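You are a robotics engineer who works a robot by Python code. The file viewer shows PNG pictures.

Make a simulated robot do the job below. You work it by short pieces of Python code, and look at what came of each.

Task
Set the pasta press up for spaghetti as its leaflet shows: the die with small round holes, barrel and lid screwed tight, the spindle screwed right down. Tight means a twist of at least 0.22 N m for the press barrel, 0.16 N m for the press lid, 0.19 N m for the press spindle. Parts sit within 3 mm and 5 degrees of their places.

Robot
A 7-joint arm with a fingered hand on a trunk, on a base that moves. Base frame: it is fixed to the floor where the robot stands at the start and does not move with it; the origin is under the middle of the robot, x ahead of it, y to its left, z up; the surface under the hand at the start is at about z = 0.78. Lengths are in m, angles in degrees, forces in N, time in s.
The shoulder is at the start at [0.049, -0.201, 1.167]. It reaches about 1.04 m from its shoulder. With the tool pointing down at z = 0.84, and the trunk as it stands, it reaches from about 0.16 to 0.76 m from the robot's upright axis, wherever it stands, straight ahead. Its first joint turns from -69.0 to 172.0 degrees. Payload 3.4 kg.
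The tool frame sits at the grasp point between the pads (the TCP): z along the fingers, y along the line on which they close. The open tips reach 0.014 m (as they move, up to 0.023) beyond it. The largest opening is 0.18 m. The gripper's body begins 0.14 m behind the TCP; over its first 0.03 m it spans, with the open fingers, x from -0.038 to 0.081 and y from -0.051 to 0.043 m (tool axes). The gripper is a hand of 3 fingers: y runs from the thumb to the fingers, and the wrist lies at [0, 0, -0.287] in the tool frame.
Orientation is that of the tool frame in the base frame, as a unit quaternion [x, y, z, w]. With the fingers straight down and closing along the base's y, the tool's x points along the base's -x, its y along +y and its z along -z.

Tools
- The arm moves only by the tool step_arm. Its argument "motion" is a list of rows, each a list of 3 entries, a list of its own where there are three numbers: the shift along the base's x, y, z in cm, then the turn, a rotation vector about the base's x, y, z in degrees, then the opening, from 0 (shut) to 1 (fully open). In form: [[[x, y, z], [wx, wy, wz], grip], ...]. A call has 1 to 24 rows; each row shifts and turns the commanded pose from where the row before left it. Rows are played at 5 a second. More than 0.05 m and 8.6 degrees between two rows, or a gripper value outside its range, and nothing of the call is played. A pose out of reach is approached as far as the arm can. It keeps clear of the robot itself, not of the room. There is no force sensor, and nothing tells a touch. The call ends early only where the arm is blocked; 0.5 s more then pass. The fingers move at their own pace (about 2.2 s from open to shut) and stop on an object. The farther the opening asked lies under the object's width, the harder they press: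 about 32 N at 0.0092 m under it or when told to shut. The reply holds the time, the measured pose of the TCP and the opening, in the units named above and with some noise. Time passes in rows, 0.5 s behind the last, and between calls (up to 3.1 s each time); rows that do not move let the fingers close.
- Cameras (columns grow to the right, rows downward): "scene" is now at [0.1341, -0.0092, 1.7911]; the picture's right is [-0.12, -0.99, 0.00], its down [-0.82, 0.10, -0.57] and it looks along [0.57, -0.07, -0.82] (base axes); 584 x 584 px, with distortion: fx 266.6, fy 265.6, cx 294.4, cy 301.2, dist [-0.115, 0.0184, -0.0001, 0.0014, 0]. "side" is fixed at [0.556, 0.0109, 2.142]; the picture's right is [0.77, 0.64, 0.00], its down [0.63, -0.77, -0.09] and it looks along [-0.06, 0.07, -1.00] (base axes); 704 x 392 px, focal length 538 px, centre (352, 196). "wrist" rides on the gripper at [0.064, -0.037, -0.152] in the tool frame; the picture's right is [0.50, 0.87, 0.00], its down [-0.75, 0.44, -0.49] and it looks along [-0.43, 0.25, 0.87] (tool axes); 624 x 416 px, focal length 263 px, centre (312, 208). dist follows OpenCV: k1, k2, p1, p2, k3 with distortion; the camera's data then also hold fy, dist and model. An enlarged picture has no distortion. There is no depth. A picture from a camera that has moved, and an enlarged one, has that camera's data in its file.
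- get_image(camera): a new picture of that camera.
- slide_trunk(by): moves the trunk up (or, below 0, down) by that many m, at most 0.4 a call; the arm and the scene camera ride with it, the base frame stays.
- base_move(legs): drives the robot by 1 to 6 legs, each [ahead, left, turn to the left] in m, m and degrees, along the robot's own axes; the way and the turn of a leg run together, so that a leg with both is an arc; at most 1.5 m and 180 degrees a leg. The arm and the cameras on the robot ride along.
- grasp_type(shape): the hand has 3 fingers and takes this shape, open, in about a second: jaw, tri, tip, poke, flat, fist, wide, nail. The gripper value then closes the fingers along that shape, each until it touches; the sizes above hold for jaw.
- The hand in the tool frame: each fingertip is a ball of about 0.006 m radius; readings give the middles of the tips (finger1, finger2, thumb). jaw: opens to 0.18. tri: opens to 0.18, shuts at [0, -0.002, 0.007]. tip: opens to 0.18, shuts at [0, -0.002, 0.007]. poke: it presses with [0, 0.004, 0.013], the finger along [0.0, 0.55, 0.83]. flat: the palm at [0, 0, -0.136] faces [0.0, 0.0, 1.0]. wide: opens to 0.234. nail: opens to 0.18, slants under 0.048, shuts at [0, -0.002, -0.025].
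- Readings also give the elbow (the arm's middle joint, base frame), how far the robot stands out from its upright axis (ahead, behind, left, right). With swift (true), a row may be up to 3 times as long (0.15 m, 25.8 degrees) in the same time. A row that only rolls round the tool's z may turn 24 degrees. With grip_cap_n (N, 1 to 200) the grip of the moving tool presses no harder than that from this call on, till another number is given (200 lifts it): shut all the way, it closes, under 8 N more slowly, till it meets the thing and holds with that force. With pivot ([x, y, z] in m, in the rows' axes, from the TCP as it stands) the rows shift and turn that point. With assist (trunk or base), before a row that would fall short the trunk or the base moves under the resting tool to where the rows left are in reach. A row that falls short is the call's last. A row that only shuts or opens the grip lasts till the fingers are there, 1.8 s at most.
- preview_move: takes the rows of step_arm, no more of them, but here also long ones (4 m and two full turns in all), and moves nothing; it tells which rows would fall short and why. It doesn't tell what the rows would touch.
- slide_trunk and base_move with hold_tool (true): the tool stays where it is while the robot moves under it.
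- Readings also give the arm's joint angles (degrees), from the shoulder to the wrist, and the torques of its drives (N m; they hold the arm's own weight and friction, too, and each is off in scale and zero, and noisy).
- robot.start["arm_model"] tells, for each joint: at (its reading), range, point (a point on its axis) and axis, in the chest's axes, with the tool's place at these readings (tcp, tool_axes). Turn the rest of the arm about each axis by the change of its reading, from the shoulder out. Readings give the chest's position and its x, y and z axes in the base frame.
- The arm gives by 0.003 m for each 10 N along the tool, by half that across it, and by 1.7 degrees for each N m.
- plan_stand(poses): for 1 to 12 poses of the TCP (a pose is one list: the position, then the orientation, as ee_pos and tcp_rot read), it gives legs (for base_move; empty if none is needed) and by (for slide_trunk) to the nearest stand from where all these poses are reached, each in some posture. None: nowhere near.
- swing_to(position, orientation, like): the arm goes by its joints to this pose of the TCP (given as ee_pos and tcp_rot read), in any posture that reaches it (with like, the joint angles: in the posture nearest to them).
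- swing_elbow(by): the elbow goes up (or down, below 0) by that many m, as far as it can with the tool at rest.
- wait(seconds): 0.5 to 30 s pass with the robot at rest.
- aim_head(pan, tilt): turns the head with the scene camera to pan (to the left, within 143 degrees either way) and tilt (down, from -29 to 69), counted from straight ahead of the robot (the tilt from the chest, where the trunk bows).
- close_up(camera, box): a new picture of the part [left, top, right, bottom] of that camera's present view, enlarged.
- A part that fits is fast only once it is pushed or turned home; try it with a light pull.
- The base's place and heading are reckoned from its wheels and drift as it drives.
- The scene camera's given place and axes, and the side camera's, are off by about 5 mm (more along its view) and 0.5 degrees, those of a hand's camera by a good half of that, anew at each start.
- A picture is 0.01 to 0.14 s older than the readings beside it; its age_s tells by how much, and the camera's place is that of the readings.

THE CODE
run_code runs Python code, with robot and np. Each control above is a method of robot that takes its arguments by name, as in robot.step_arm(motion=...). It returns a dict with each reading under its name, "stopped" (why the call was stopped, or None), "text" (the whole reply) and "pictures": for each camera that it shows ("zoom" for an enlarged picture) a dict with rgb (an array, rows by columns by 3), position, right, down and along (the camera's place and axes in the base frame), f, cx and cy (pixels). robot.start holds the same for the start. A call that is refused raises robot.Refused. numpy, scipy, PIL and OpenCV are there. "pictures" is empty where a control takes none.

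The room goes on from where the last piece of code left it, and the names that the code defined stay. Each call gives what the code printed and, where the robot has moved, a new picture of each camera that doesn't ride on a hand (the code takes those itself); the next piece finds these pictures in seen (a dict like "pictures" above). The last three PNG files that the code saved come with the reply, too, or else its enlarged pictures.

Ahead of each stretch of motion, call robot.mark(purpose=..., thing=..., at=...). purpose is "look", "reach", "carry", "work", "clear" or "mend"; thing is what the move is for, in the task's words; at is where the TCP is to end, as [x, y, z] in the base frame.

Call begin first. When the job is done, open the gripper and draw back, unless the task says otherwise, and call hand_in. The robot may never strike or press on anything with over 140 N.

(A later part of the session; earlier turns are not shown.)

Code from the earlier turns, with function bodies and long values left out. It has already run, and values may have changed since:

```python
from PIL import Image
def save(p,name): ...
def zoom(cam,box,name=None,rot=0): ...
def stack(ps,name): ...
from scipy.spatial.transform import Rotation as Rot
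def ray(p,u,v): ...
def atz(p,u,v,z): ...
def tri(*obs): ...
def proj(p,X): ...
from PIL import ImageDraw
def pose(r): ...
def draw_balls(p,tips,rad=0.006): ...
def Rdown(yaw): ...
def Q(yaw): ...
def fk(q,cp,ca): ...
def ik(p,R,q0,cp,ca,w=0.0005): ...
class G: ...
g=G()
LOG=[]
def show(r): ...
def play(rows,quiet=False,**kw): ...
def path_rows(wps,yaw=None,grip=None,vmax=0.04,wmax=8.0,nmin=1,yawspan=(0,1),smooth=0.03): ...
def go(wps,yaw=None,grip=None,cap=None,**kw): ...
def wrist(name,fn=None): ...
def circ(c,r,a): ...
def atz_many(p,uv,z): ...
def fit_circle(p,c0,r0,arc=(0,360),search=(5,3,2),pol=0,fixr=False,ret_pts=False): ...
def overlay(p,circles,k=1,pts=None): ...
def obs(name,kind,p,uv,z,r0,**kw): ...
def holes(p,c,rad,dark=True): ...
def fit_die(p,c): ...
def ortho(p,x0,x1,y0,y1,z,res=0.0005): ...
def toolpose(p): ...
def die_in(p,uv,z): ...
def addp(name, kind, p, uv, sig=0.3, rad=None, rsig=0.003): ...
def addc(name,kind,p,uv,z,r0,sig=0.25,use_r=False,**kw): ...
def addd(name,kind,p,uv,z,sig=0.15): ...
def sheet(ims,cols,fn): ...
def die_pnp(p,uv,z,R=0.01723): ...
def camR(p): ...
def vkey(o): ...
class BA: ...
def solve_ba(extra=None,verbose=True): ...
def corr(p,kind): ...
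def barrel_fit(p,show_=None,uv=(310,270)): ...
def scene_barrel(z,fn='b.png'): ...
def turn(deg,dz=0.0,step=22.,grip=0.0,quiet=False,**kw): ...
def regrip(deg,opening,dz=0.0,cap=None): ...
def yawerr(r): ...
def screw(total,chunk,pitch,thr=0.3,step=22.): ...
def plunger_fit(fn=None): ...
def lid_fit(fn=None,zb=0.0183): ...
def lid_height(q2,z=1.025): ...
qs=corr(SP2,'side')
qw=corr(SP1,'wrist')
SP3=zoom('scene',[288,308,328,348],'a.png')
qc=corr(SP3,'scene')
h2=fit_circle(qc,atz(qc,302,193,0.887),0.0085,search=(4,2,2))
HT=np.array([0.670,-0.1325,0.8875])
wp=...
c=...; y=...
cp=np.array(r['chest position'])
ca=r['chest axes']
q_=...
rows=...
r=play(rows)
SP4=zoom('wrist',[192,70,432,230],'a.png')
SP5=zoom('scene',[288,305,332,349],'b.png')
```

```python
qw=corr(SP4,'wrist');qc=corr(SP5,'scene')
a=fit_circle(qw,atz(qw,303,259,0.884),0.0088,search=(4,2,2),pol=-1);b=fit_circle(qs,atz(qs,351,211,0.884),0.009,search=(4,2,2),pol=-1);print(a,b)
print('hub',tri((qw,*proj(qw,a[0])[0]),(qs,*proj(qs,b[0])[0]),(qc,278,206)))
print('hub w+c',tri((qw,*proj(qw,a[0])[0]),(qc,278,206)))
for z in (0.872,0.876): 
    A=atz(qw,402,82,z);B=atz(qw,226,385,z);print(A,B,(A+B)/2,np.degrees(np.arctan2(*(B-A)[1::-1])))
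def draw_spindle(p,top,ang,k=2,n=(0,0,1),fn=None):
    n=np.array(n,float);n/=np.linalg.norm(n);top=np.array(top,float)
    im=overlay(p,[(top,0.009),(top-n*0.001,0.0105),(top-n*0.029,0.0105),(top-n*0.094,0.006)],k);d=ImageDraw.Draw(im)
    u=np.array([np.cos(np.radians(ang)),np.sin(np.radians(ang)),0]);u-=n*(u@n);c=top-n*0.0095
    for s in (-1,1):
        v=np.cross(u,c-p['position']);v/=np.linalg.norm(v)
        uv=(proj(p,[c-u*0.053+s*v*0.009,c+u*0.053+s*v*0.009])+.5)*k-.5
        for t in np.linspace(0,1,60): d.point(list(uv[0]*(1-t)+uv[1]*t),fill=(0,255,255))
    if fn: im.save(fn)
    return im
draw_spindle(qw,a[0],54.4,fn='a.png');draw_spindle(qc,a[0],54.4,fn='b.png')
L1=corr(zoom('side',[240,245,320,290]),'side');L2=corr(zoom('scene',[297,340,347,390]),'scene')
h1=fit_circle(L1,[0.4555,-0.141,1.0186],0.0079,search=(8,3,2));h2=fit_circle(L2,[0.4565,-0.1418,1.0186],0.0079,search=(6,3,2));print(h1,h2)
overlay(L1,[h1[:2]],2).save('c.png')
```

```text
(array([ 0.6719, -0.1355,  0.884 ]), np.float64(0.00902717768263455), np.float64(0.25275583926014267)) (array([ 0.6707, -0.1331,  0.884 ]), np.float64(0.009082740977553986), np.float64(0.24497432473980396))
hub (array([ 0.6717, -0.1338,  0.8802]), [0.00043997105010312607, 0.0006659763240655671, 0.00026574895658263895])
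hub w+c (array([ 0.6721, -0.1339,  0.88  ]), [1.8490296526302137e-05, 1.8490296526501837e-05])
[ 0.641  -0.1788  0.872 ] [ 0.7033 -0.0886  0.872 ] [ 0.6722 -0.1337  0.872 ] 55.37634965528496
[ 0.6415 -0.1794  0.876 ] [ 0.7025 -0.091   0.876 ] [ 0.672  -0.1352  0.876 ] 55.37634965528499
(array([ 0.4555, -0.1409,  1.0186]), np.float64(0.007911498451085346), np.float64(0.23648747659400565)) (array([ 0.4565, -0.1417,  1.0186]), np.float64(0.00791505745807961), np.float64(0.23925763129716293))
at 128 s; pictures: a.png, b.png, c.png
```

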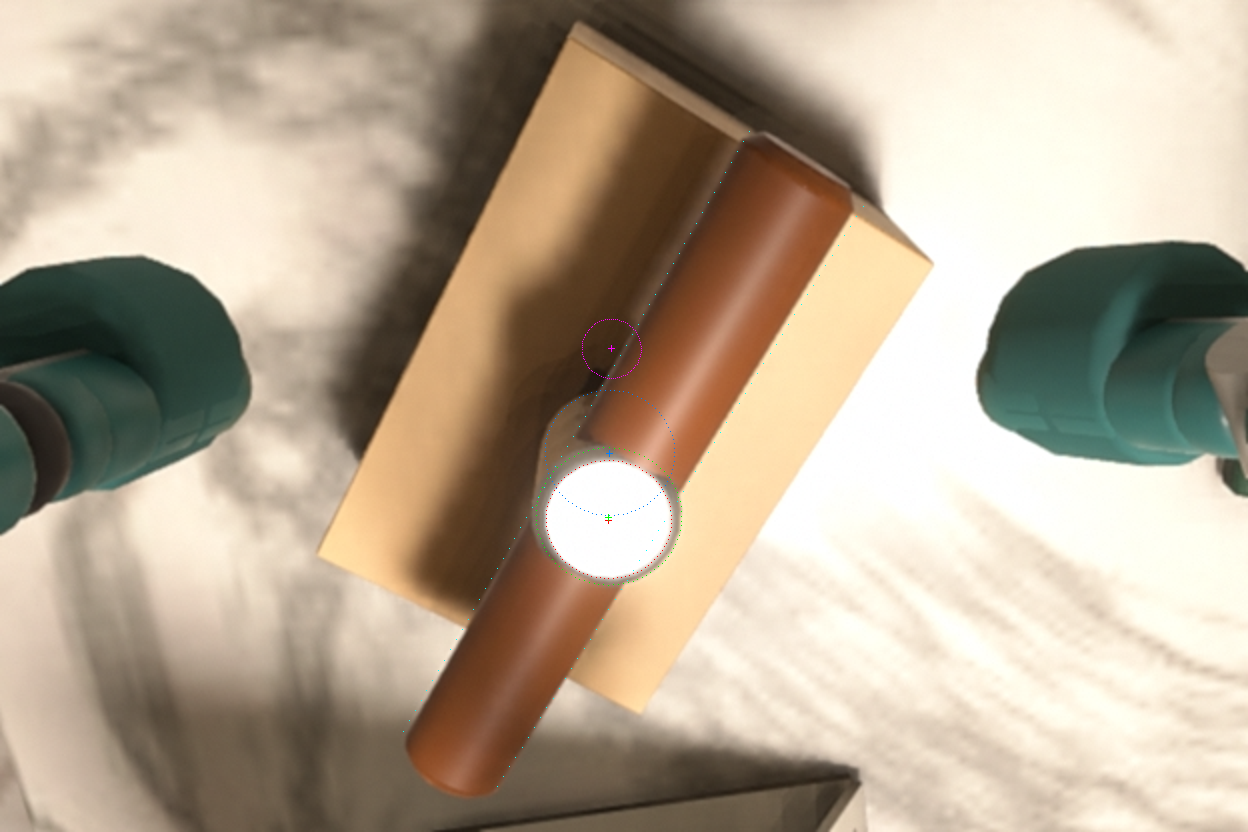

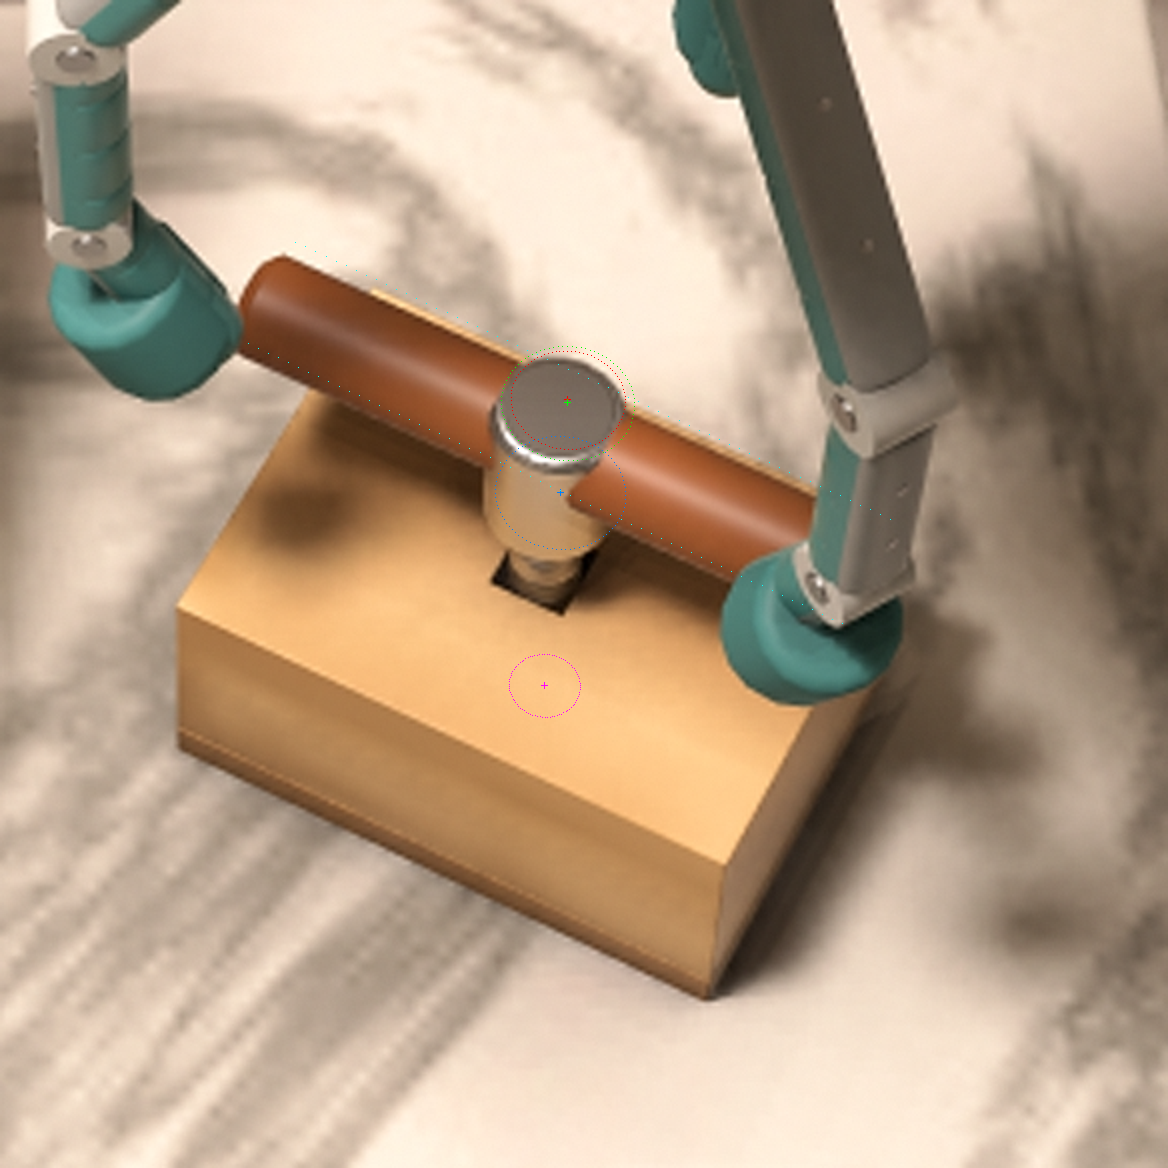

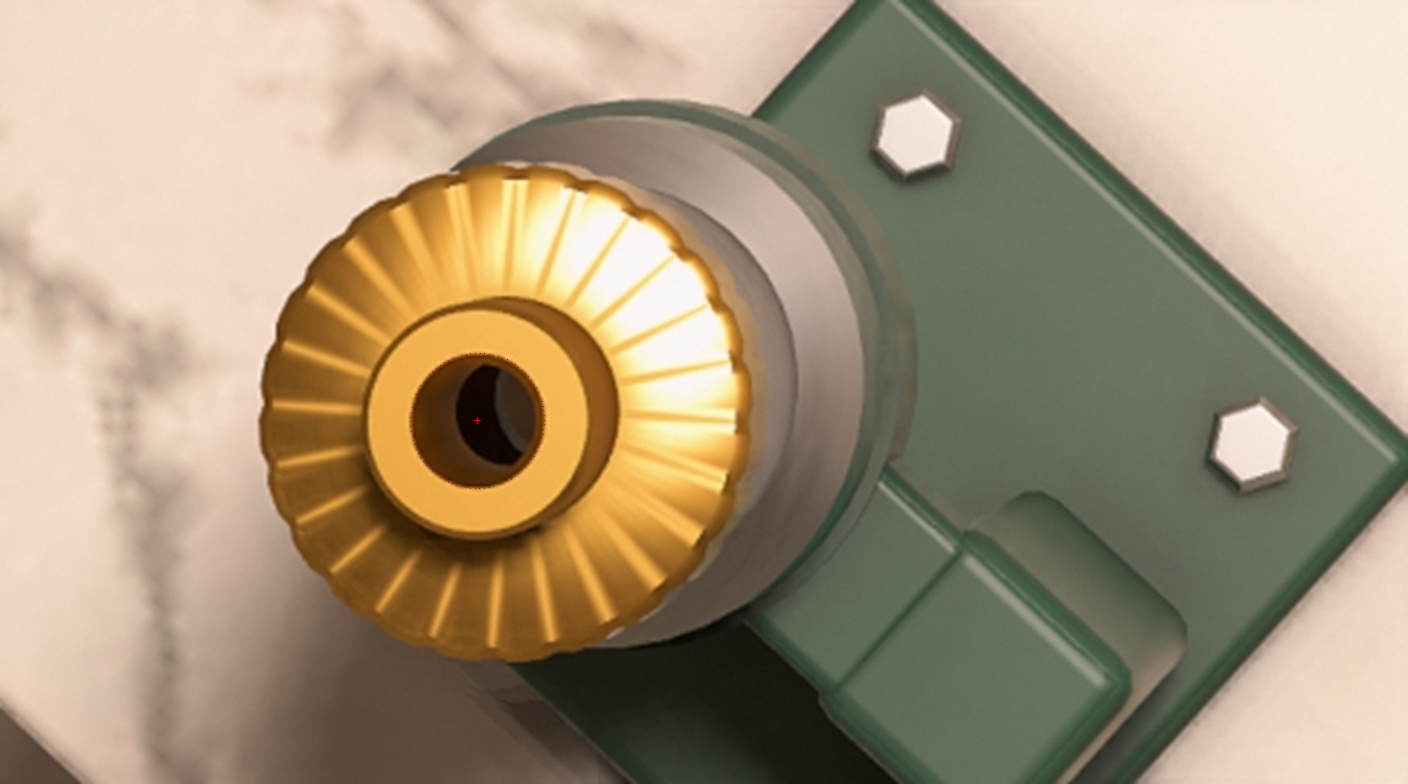

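```python
r=go([[0.6732,-0.1322,0.871]],yaw=55,grip=0.5,vmax=0.016)
r=play([[[0,0,0],[0,0,0],0.0]],grip_cap_n=16)
SP6=zoom('wrist',[192,90,432,250],'a.png');print(toolpose(SP6)[0])
SP7=zoom('scene',[288,305,332,349],'b.png')
```

```text
t 128.9 pos [ 0.6726 -0.133   0.8708] err mm [-0.6 -0.8 -0.2] rot err [0.1  0.05 0.03] w 0.0892 stopped None
  q [98.4, 31.6, -93.7, 89.3, 92.1, -87.7, -87.5] tau [22.14, -1.3, 12.04, -0.76, -1.18, 0.38, -0.09]
  tips [[0.0441, 0.0262, 0.0075], [-0.0442, 0.0245, 0.0071], [-0.0002, -0.051, 0.0065]]
t 131.7 pos [ 0.6722 -0.1329  0.8706] err mm [-1.  -0.7 -0.4] rot err [0.1  0.05 0.03] w 0.0182 stopped None
  q [98.4, 31.7, -93.8, 89.3, 92.1, -87.7, -87.4] tau [22.57, -0.9, 12.36, -1.27, -1.47, 0.32, -0.15]
  tips [[0.0105, 0.0075, 0.0074], [-0.0127, 0.0077, 0.0073], [0.0007, -0.0198, 0.0077]]
[ 0.6714 -0.1327  0.8706]
at 132 s; pictures: scene, side, a.png, b.png
```

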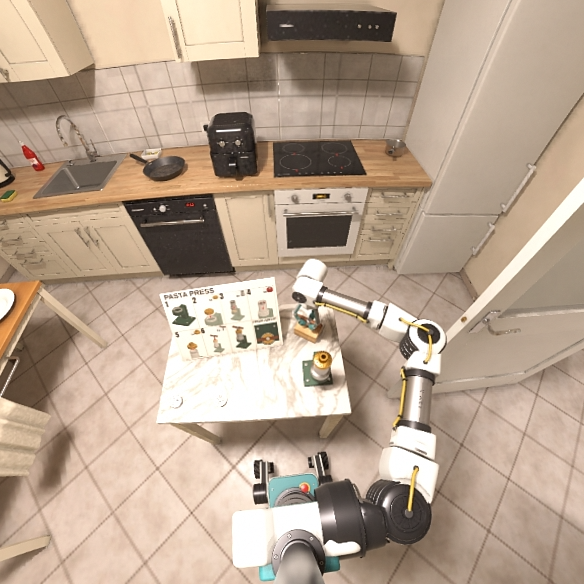

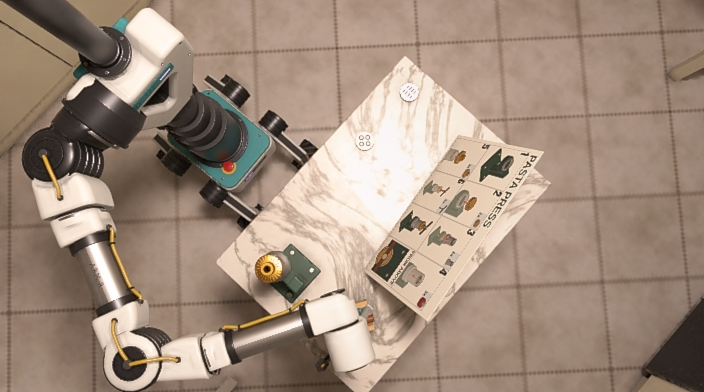

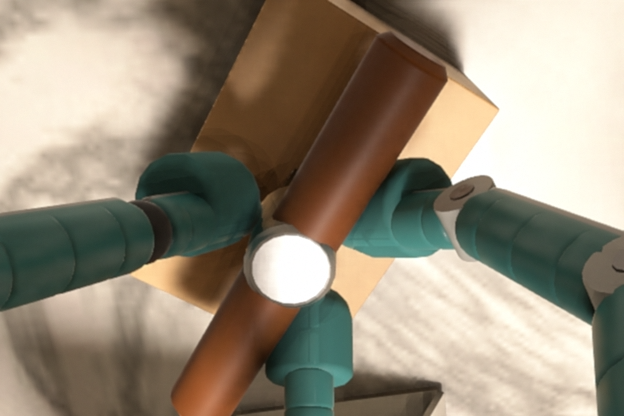

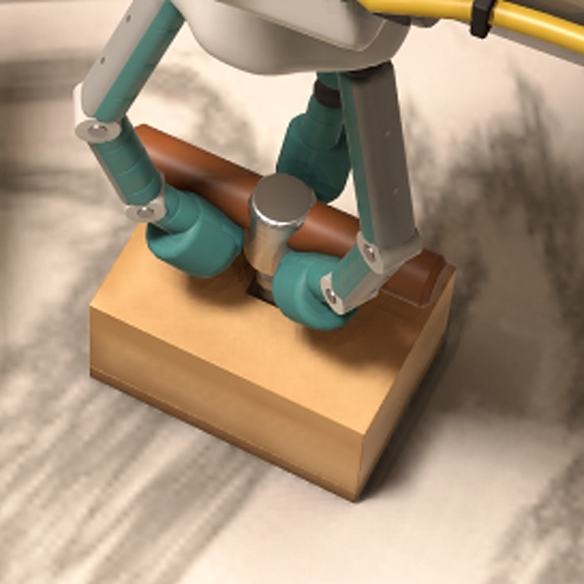

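```python
qw=corr(SP6,'wrist');qc=corr(SP7,'scene')
a=fit_circle(qw,atz(qw,290,268,0.881),0.0088,search=(4,2,2),pol=-1);print(a, qw['position']+(a[0]-qw['position'])*0.0092/a[1])
top=tri((qw,*proj(qw,a[0])[0]),(qc,281,202));print(top)
Pt,Rt=toolpose(SP6);print('in tool',Rt.T@(top[0]-Pt)*1000)
tips=Pt+np.array(g.last['fingertips'])@Rt.T+Rt@[0.0013,-0.0005,0]
z1=corr(zoom('wrist',[252,140,372,250]),'wrist');z2=corr(zoom('scene',[296,313,324,336]),'scene')
for z,fn in ((z1,'a.png'),(z2,'b.png')):
    z['rgb']=np.array(draw_balls(z,tips));draw_spindle(z,top[0],55,fn=fn)
```

```text
(array([ 0.6751, -0.136 ,  0.881 ]), np.float64(0.009016177597962567), np.float64(0.2714594856943433)) [ 0.6753 -0.1345  0.8781]
(array([ 0.6751, -0.1348,  0.8785]), [0.00011655384670863886, 0.00011655384670882986])
in tool [-0.4156 -4.2553 -7.9293]
at 132 s; pictures: a.png, b.png
```

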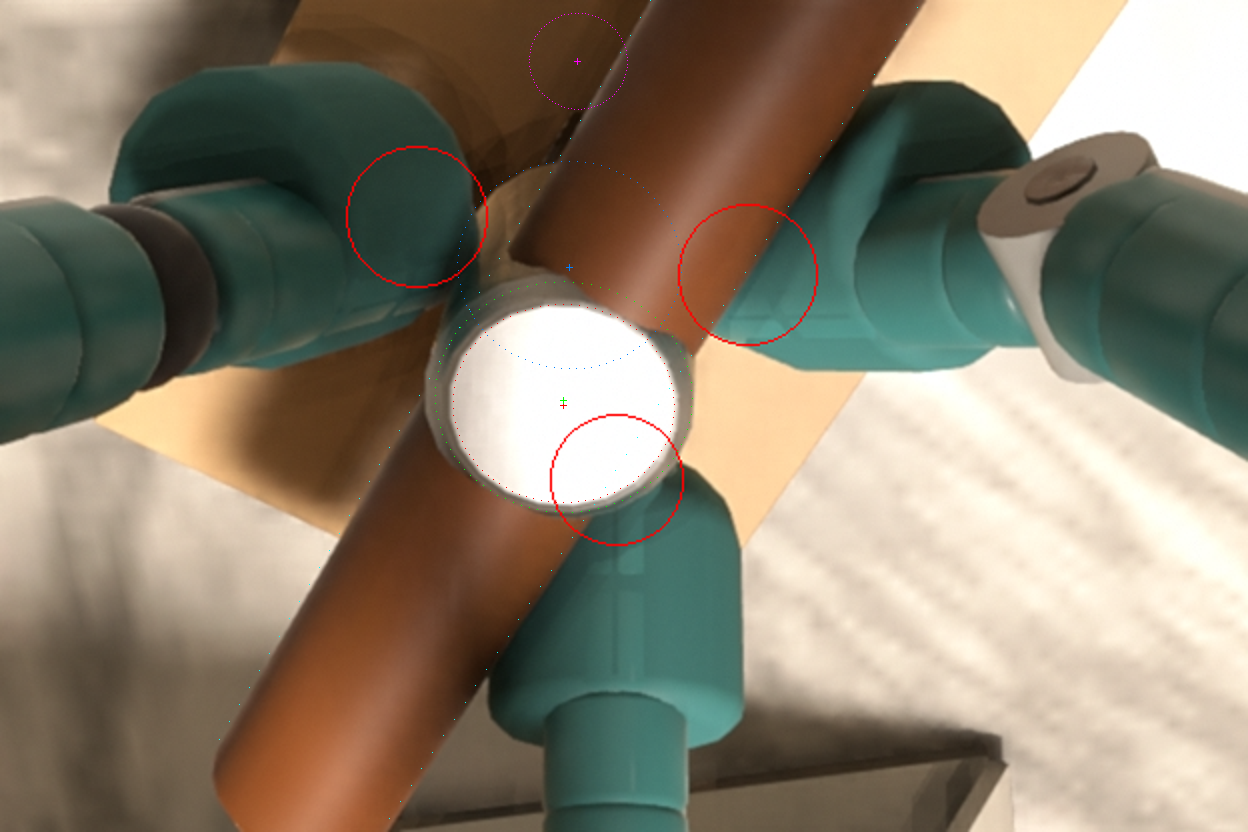

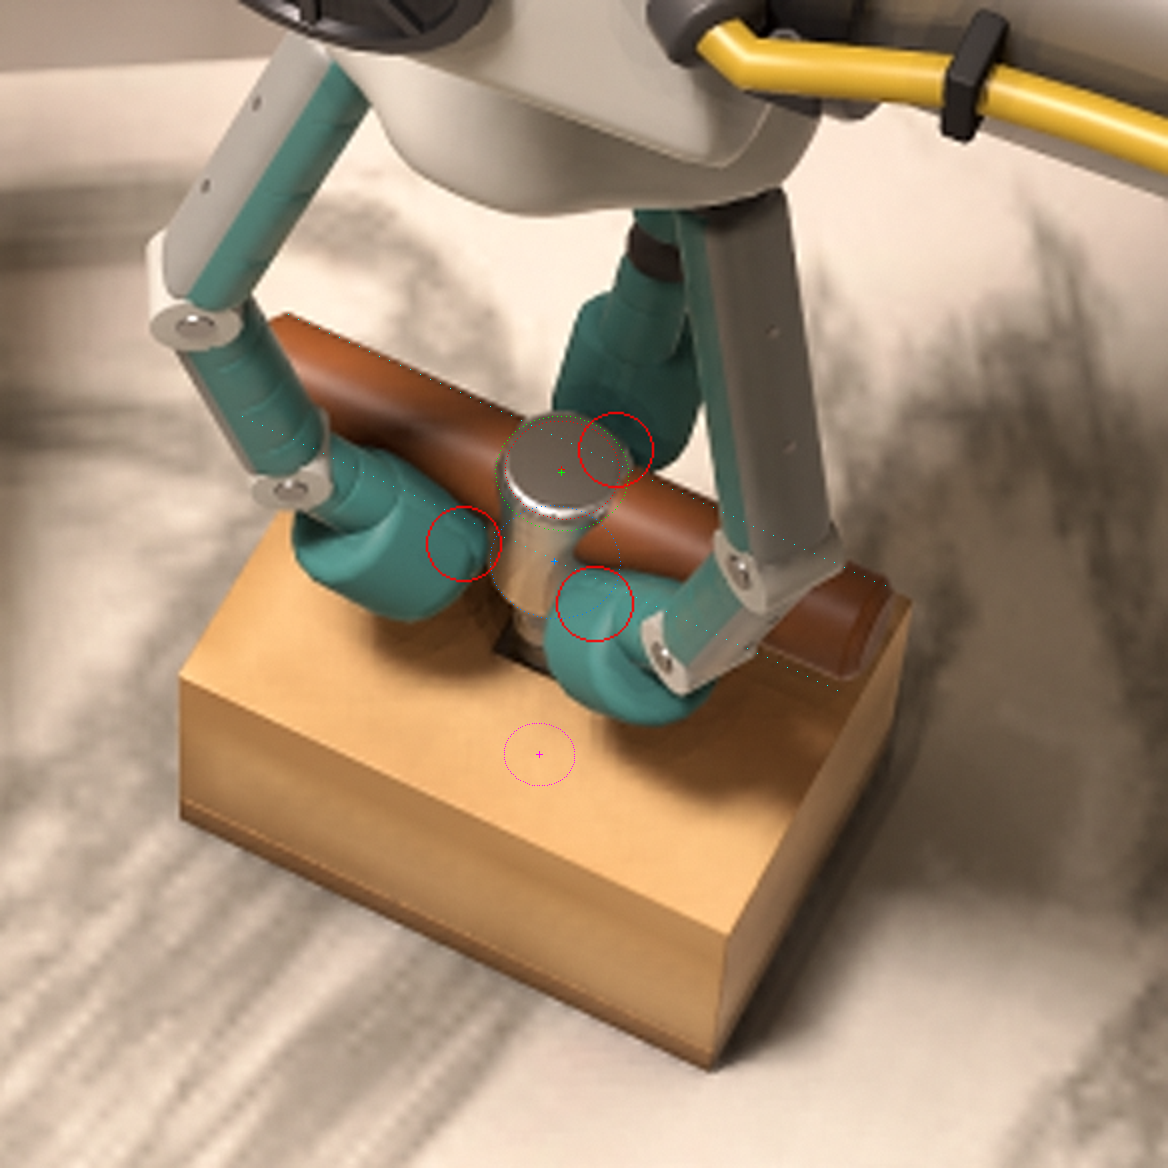

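```python
robot.mark(purpose='carry',thing='press spindle',at=[0.457,-0.140,1.10])
r=go([[0.6745,-0.1327,0.945]],vmax=0.018)
SP8=zoom('wrist',[222,100,402,240],'a.png');print(toolpose(SP8)[0])
SP9=zoom('scene',[290,303,330,343],'b.png')
```

```text
t 133.5 pos [ 0.6732 -0.1333  0.9454] err mm [-1.3 -0.6  0.4] rot err [0.2  0.11 0.03] w 0.0165 stopped None
  q [103.9, 31.1, -91.0, 87.7, 96.6, -93.6, -88.2] tau [24.09, -2.05, 12.89, -2.54, -1.09, 0.15, -0.18]
  tips [[0.0079, 0.0064, 0.007], [-0.0081, 0.0072, 0.0074], [-0.0002, -0.0188, 0.0069]]
[ 0.6735 -0.1322  0.9453]
at 133 s; pictures: scene, side, a.png, b.png
```

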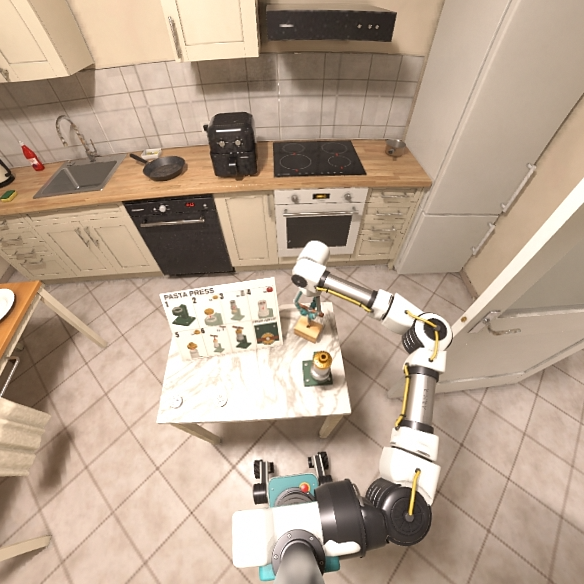

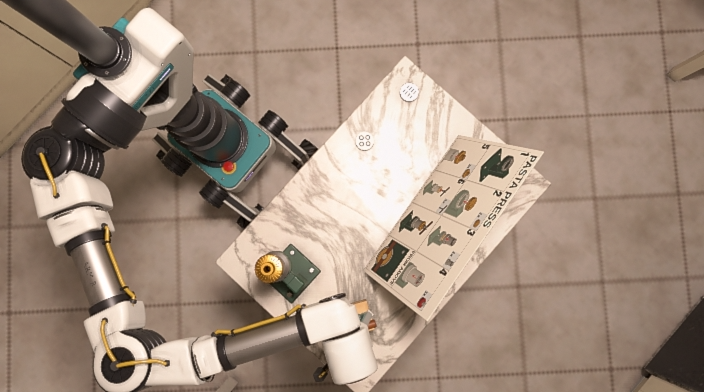

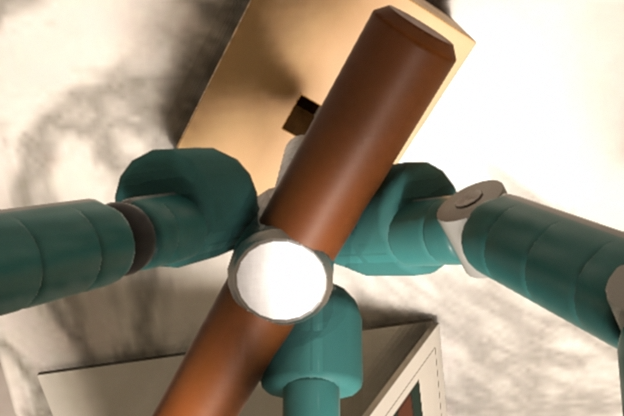

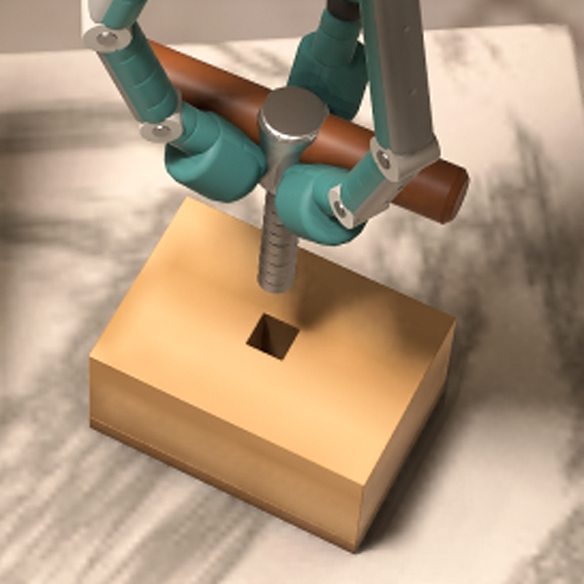

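```python
z1=corr(zoom('wrist',[262,125,352,225]),'wrist');z2=corr(zoom('scene',[297,306,321,330]),'scene');qw=corr(SP8,'wrist');qc=corr(SP9,'scene')
a=fit_circle(qw,atz(qw,280,278,0.953),0.0088,search=(4,2,2),pol=-1);print(a)
top=tri((qw,*proj(qw,a[0])[0]),(qc,293.5,111));print(top)
Pt,Rt=toolpose(SP8);print('in tool',Rt.T@(top[0]-Pt)*1000)
draw_spindle(z1,top[0],55,fn='a.png');draw_spindle(z2,top[0],55,fn='b.png');draw_spindle(qw,top[0],55,fn='c.png')
```

```text
(array([ 0.6787, -0.1337,  0.953 ]), np.float64(0.009254089190413775), np.float64(0.27817560015398535))
(array([ 0.6781, -0.1356,  0.9562]), [0.0004636380153206038, 0.0004636380153206444])
in tool [  0.1541  -5.7067 -10.8803]
at 133 s; pictures: a.png, b.png, c.png
```

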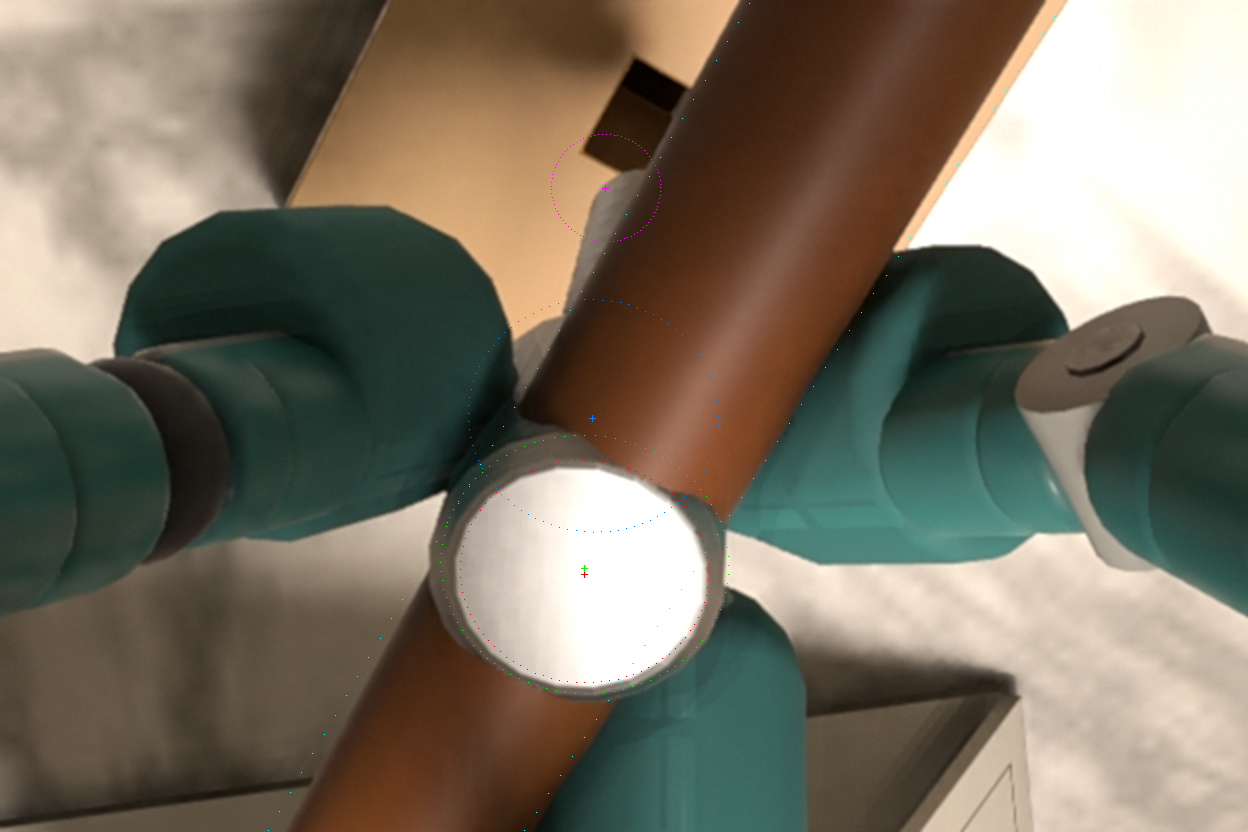

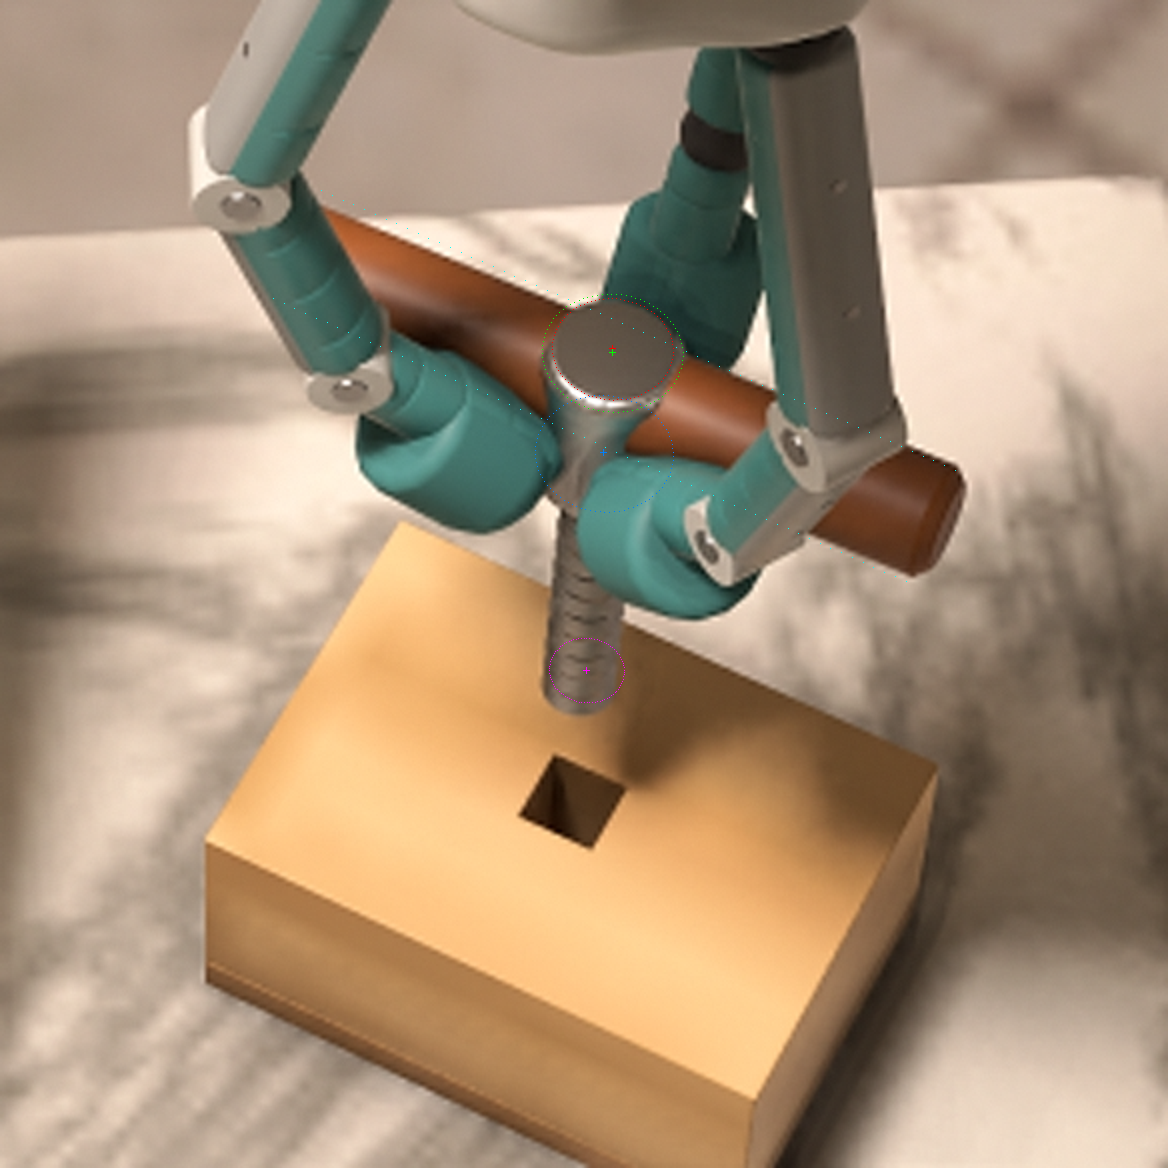

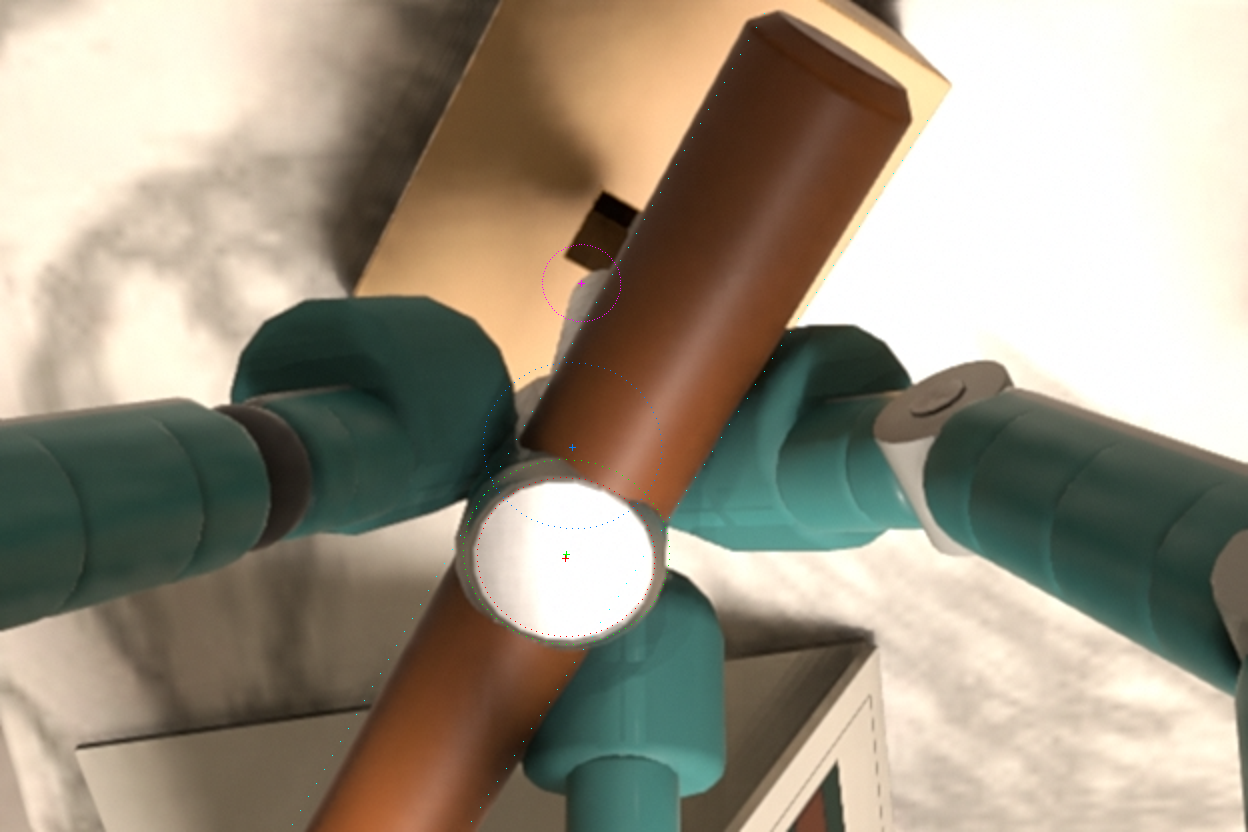

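```python
tip=tri((z1,645/2-.25,224/2-.25),(z2,581/2-.25,680/2-.25));print(tip)
hub=tri((z1,580/2-.25,577/2-.25),(z2,615/2-.25,350/2-.25));print(hub)
n=hub[0]-tip[0];print('len',np.linalg.norm(n));n/=np.linalg.norm(n);print('lean deg x,y',np.degrees(n[:2]))
print('in tool: tip',Rt.T@(tip[0]-Pt)*1000,'hub',Rt.T@(hub[0]-Pt)*1000)
def spindle_model(top,n,ang,L=0.094):
    n=np.array(n,float);n/=np.linalg.norm(n)
    u=np.array([np.cos(np.radians(ang)),np.sin(np.radians(ang)),0]);u[2]=-(u@n)/n[2];u/=np.linalg.norm(u)
    return n,u,np.cross(n,u)
def draw_sp(p,top,n,ang,L=0.094,k=2,fn=None,rr=0.0062,rb=0.0085):
    n,u,v=spindle_model(top,n,ang);top=np.array(top)
    im=Image.fromarray(p['rgb']);im=im.resize((im.width*k,im.height*k),Image.BICUBIC);d=ImageDraw.Draw(im)
    def pts_(X,col):
        for a_,b_ in (proj(p,X)+.5)*k-.5: d.point([round(a_),round(b_)],fill=col)
    t=np.radians(np.arange(0,360,4.))
    for h,r_,col in ((0,0.0094,(255,0,0)),(0.029,0.0105,(0,128,255)),(L,rr,(255,0,255))): pts_(top-n*h+r_*(np.outer(np.cos(t),u)+np.outer(np.sin(t),v)),col)
    def cyl(A,B,r_,col):
        ax=(B-A)/np.linalg.norm(B-A)
        for s in (-1,1):
            X=A+np.outer(np.linspace(0,1,70),B-A);w=np.cross(ax,X-p['position']);w/=np.linalg.norm(w,axis=1)[:,None];pts_(X+s*r_*w,col)
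    cyl(top-n*0.029,top-n*L,rr,(255,0,255));c=top-n*0.0105;cyl(c-u*0.053,c+u*0.053,rb,(0,255,255))
    if fn: im.save(fn)
    return im
L=np.linalg.norm(hub[0]-tip[0])
draw_sp(z1,hub[0],n,57,L,fn='a.png');draw_sp(z2,hub[0],n,57,L,fn='b.png')
```

```text
(array([ 0.6736, -0.1334,  0.8676]), [0.0005449518362916388, 0.0005449518362916284])
(array([ 0.6781, -0.1358,  0.9562]), [0.0003819489649598552, 0.0003819489649597042])
len 0.08876773755715571
lean deg x,y [ 2.8927 -1.513 ]
in tool: tip [ 0.8672 -1.0424 77.6968] hub [  0.2412  -5.82   -10.9273]
at 133 s; pictures: a.png, b.png
```

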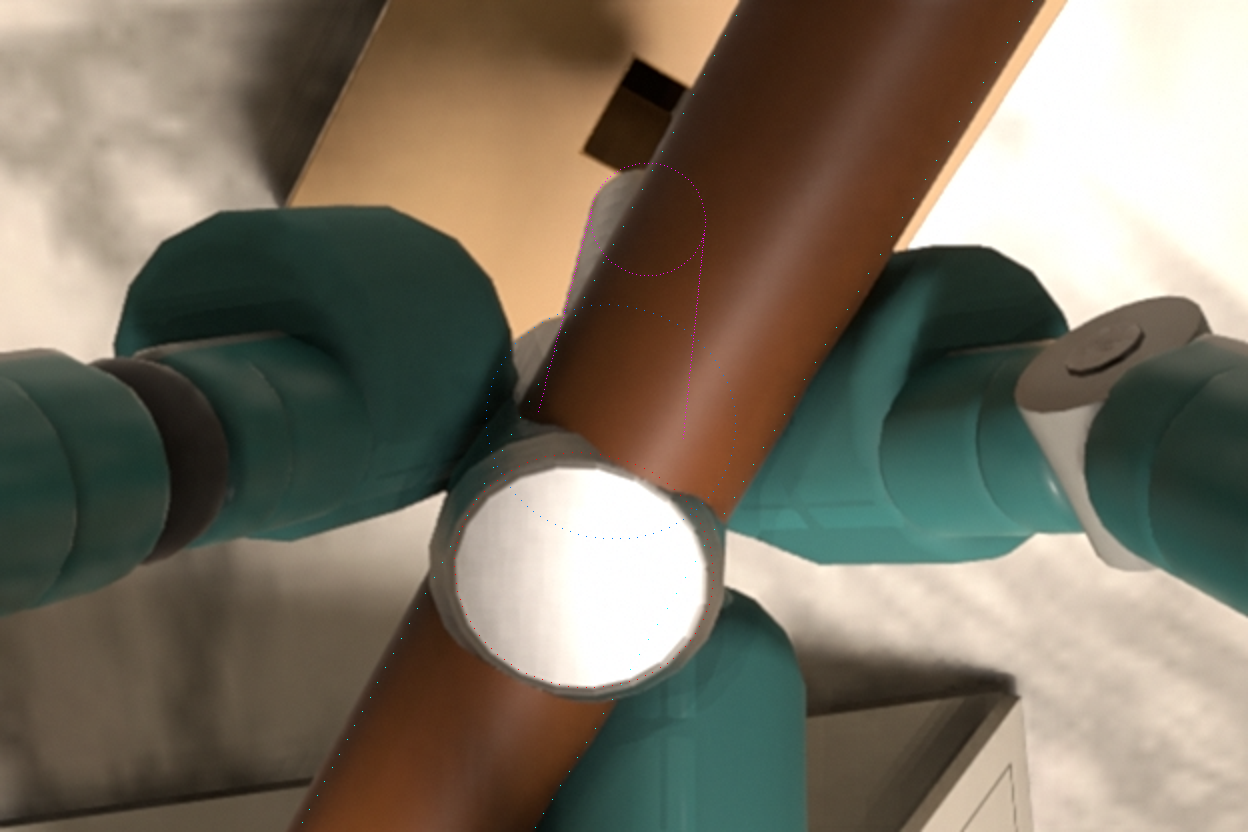

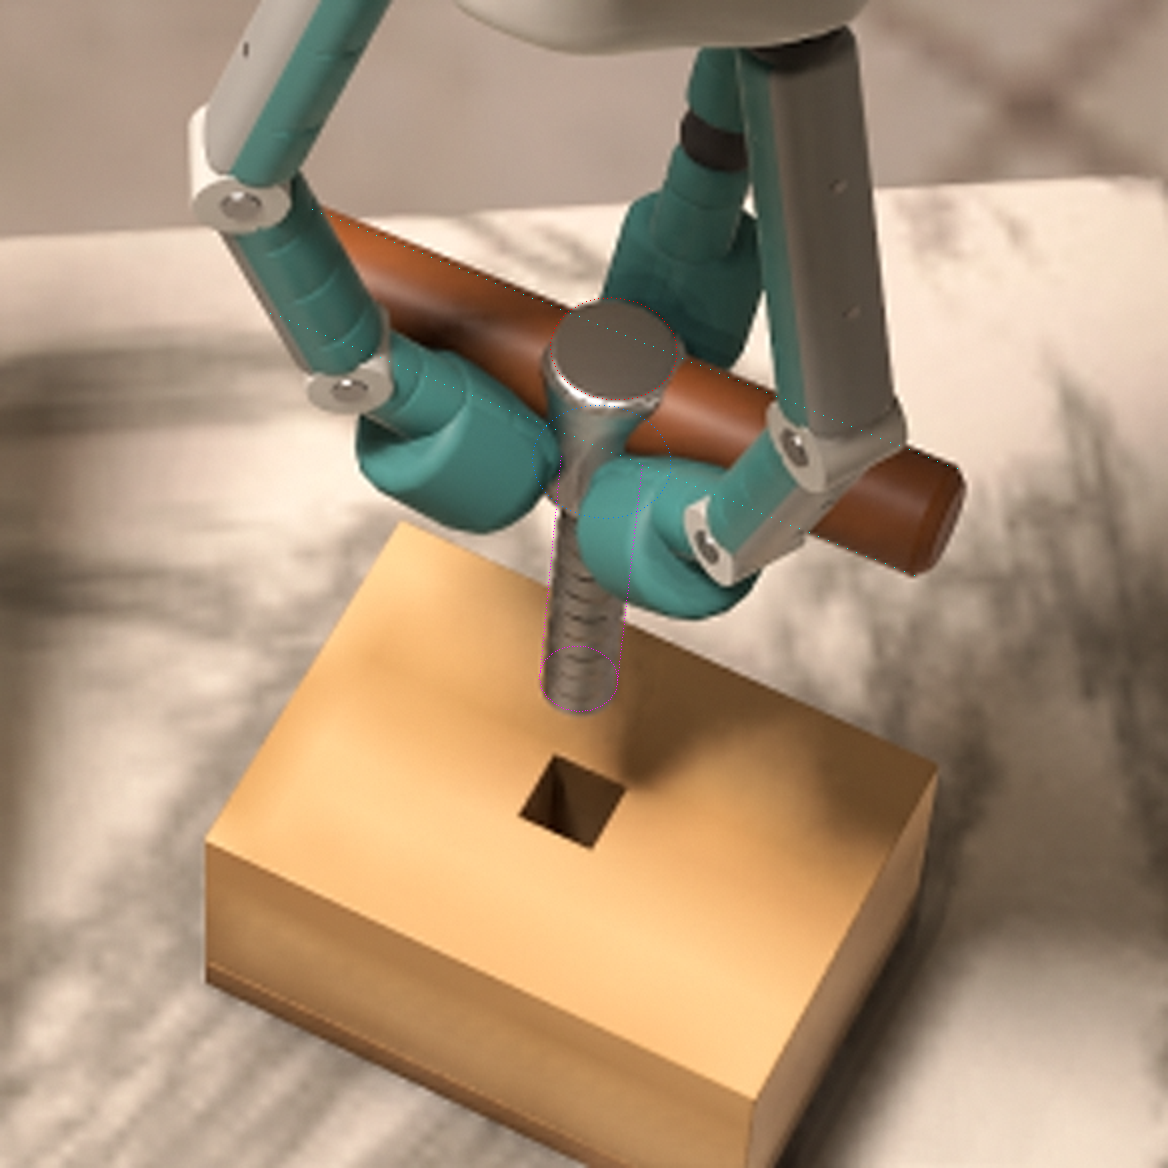

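```python
g.R=Rdown(g.yaw)
def show(r):
    P,R=pose(r); e=(R*g.R.inv()).as_rotvec(degrees=True)
    print('t',r['t'],'pos',P,'err mm',((P-g.p)*1000).round(1),'rot err',e.round(2),'w',r['width'],'stopped',r['stopped'])
    print('  q',r['joint angles'],'tau',r['joint torques']); print('  tips',r['fingertips'])
def yawerr(r): return float((pose(r)[1]*g.R.inv()).as_rotvec(degrees=True)[2])
def play(rows,quiet=False,**kw):
    r=None
    for i in range(0,len(rows),24):
        ch=rows[i:i+24]
        r=robot.step_arm(motion=ch,**kw)
        for c in ch:
            g.p=g.p+np.array(c[0])/100; g.R=Rot.from_rotvec(c[1],degrees=True)*g.R; g.yaw+=c[1][2]
        g.grip=ch[-1][2]; g.last=r; LOG.append((r,g.p.copy(),g.yaw))
        if r['stopped']: print('STOPPED',r['text']); break
    if not quiet: show(r)
    return r
def with_rot(rows,Rt_):
    """spread the turn to Rt_ over the rows"""
    v=(Rt_*g.R.inv()).as_rotvec(degrees=True);w=np.array([np.linalg.norm(r_[0]) for r_ in rows]);w/=w.sum()
    for r_,x in zip(rows,w): r_[1]=[float(a_) for a_ in v*x]
    return rows
def plumb(R,a_tool):
    a=R.apply(a_tool);a/=np.linalg.norm(a);ax=np.cross(a,[0,0,1]);return Rot.from_rotvec(ax/np.linalg.norm(ax)*np.arcsin(np.linalg.norm(ax)))*R
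TIP=Rt.T@(tip[0]-Pt);HUB=Rt.T@(hub[0]-Pt)
Rg=plumb(Rdown(100),HUB-TIP)
goal=np.array([0.4555,-0.1412,1.037])-Rg.apply(TIP)+[0.0012,0.0007,-0.0005];print(goal)
rows=with_rot(path_rows([[0.66,-0.133,1.04],[0.56,-0.137,1.13],goal],smooth=0.06,vmax=0.032),Rg)
print(g.p+np.cumsum([r_[0] for r_ in rows],axis=0)/100)
r=play(rows)
z1=corr(zoom('wrist',[262,105,362,225],'a.png'),'wrist');z2=corr(zoom('scene',[306,332,338,368],'b.png'),'scene')
_=zoom('side',[225,245,305,290],'c.png')
```

```text
[ 0.4515 -0.1411  1.114 ]
[[ 0.6729 -0.1327  0.9552]
 [ 0.6696 -0.1328  0.977 ]
 [ 0.6647 -0.1329  1.006 ]
 [ 0.6539 -0.1333  1.0333]
 [ 0.6373 -0.1339  1.0575]
 [ 0.6169 -0.1347  1.0787]
 [ 0.5947 -0.1356  1.098 ]
 [ 0.5699 -0.1366  1.1136]
 [ 0.5419 -0.1377  1.1224]
 [ 0.5126 -0.1388  1.1229]
 [ 0.4835 -0.1399  1.1187]
 [ 0.4617 -0.1407  1.1155]
 [ 0.4515 -0.1411  1.114 ]]
t 136.6 pos [ 0.4504 -0.1422  1.115 ] err mm [-1.1 -1.1  1. ] rot err [0.05 0.04 0.23] w 0.0184 stopped None
  q [122.9, 48.0, -78.2, 124.6, 121.0, -103.3, -108.0] tau [13.94, -5.31, 11.02, -5.68, -1.13, 0.23, -0.12]
  tips [[0.0079, 0.0048, 0.0068], [-0.0098, 0.0068, 0.0063], [-0.0002, -0.0188, 0.0069]]
at 137 s; pictures: scene, side, a.png, b.png, c.png
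```

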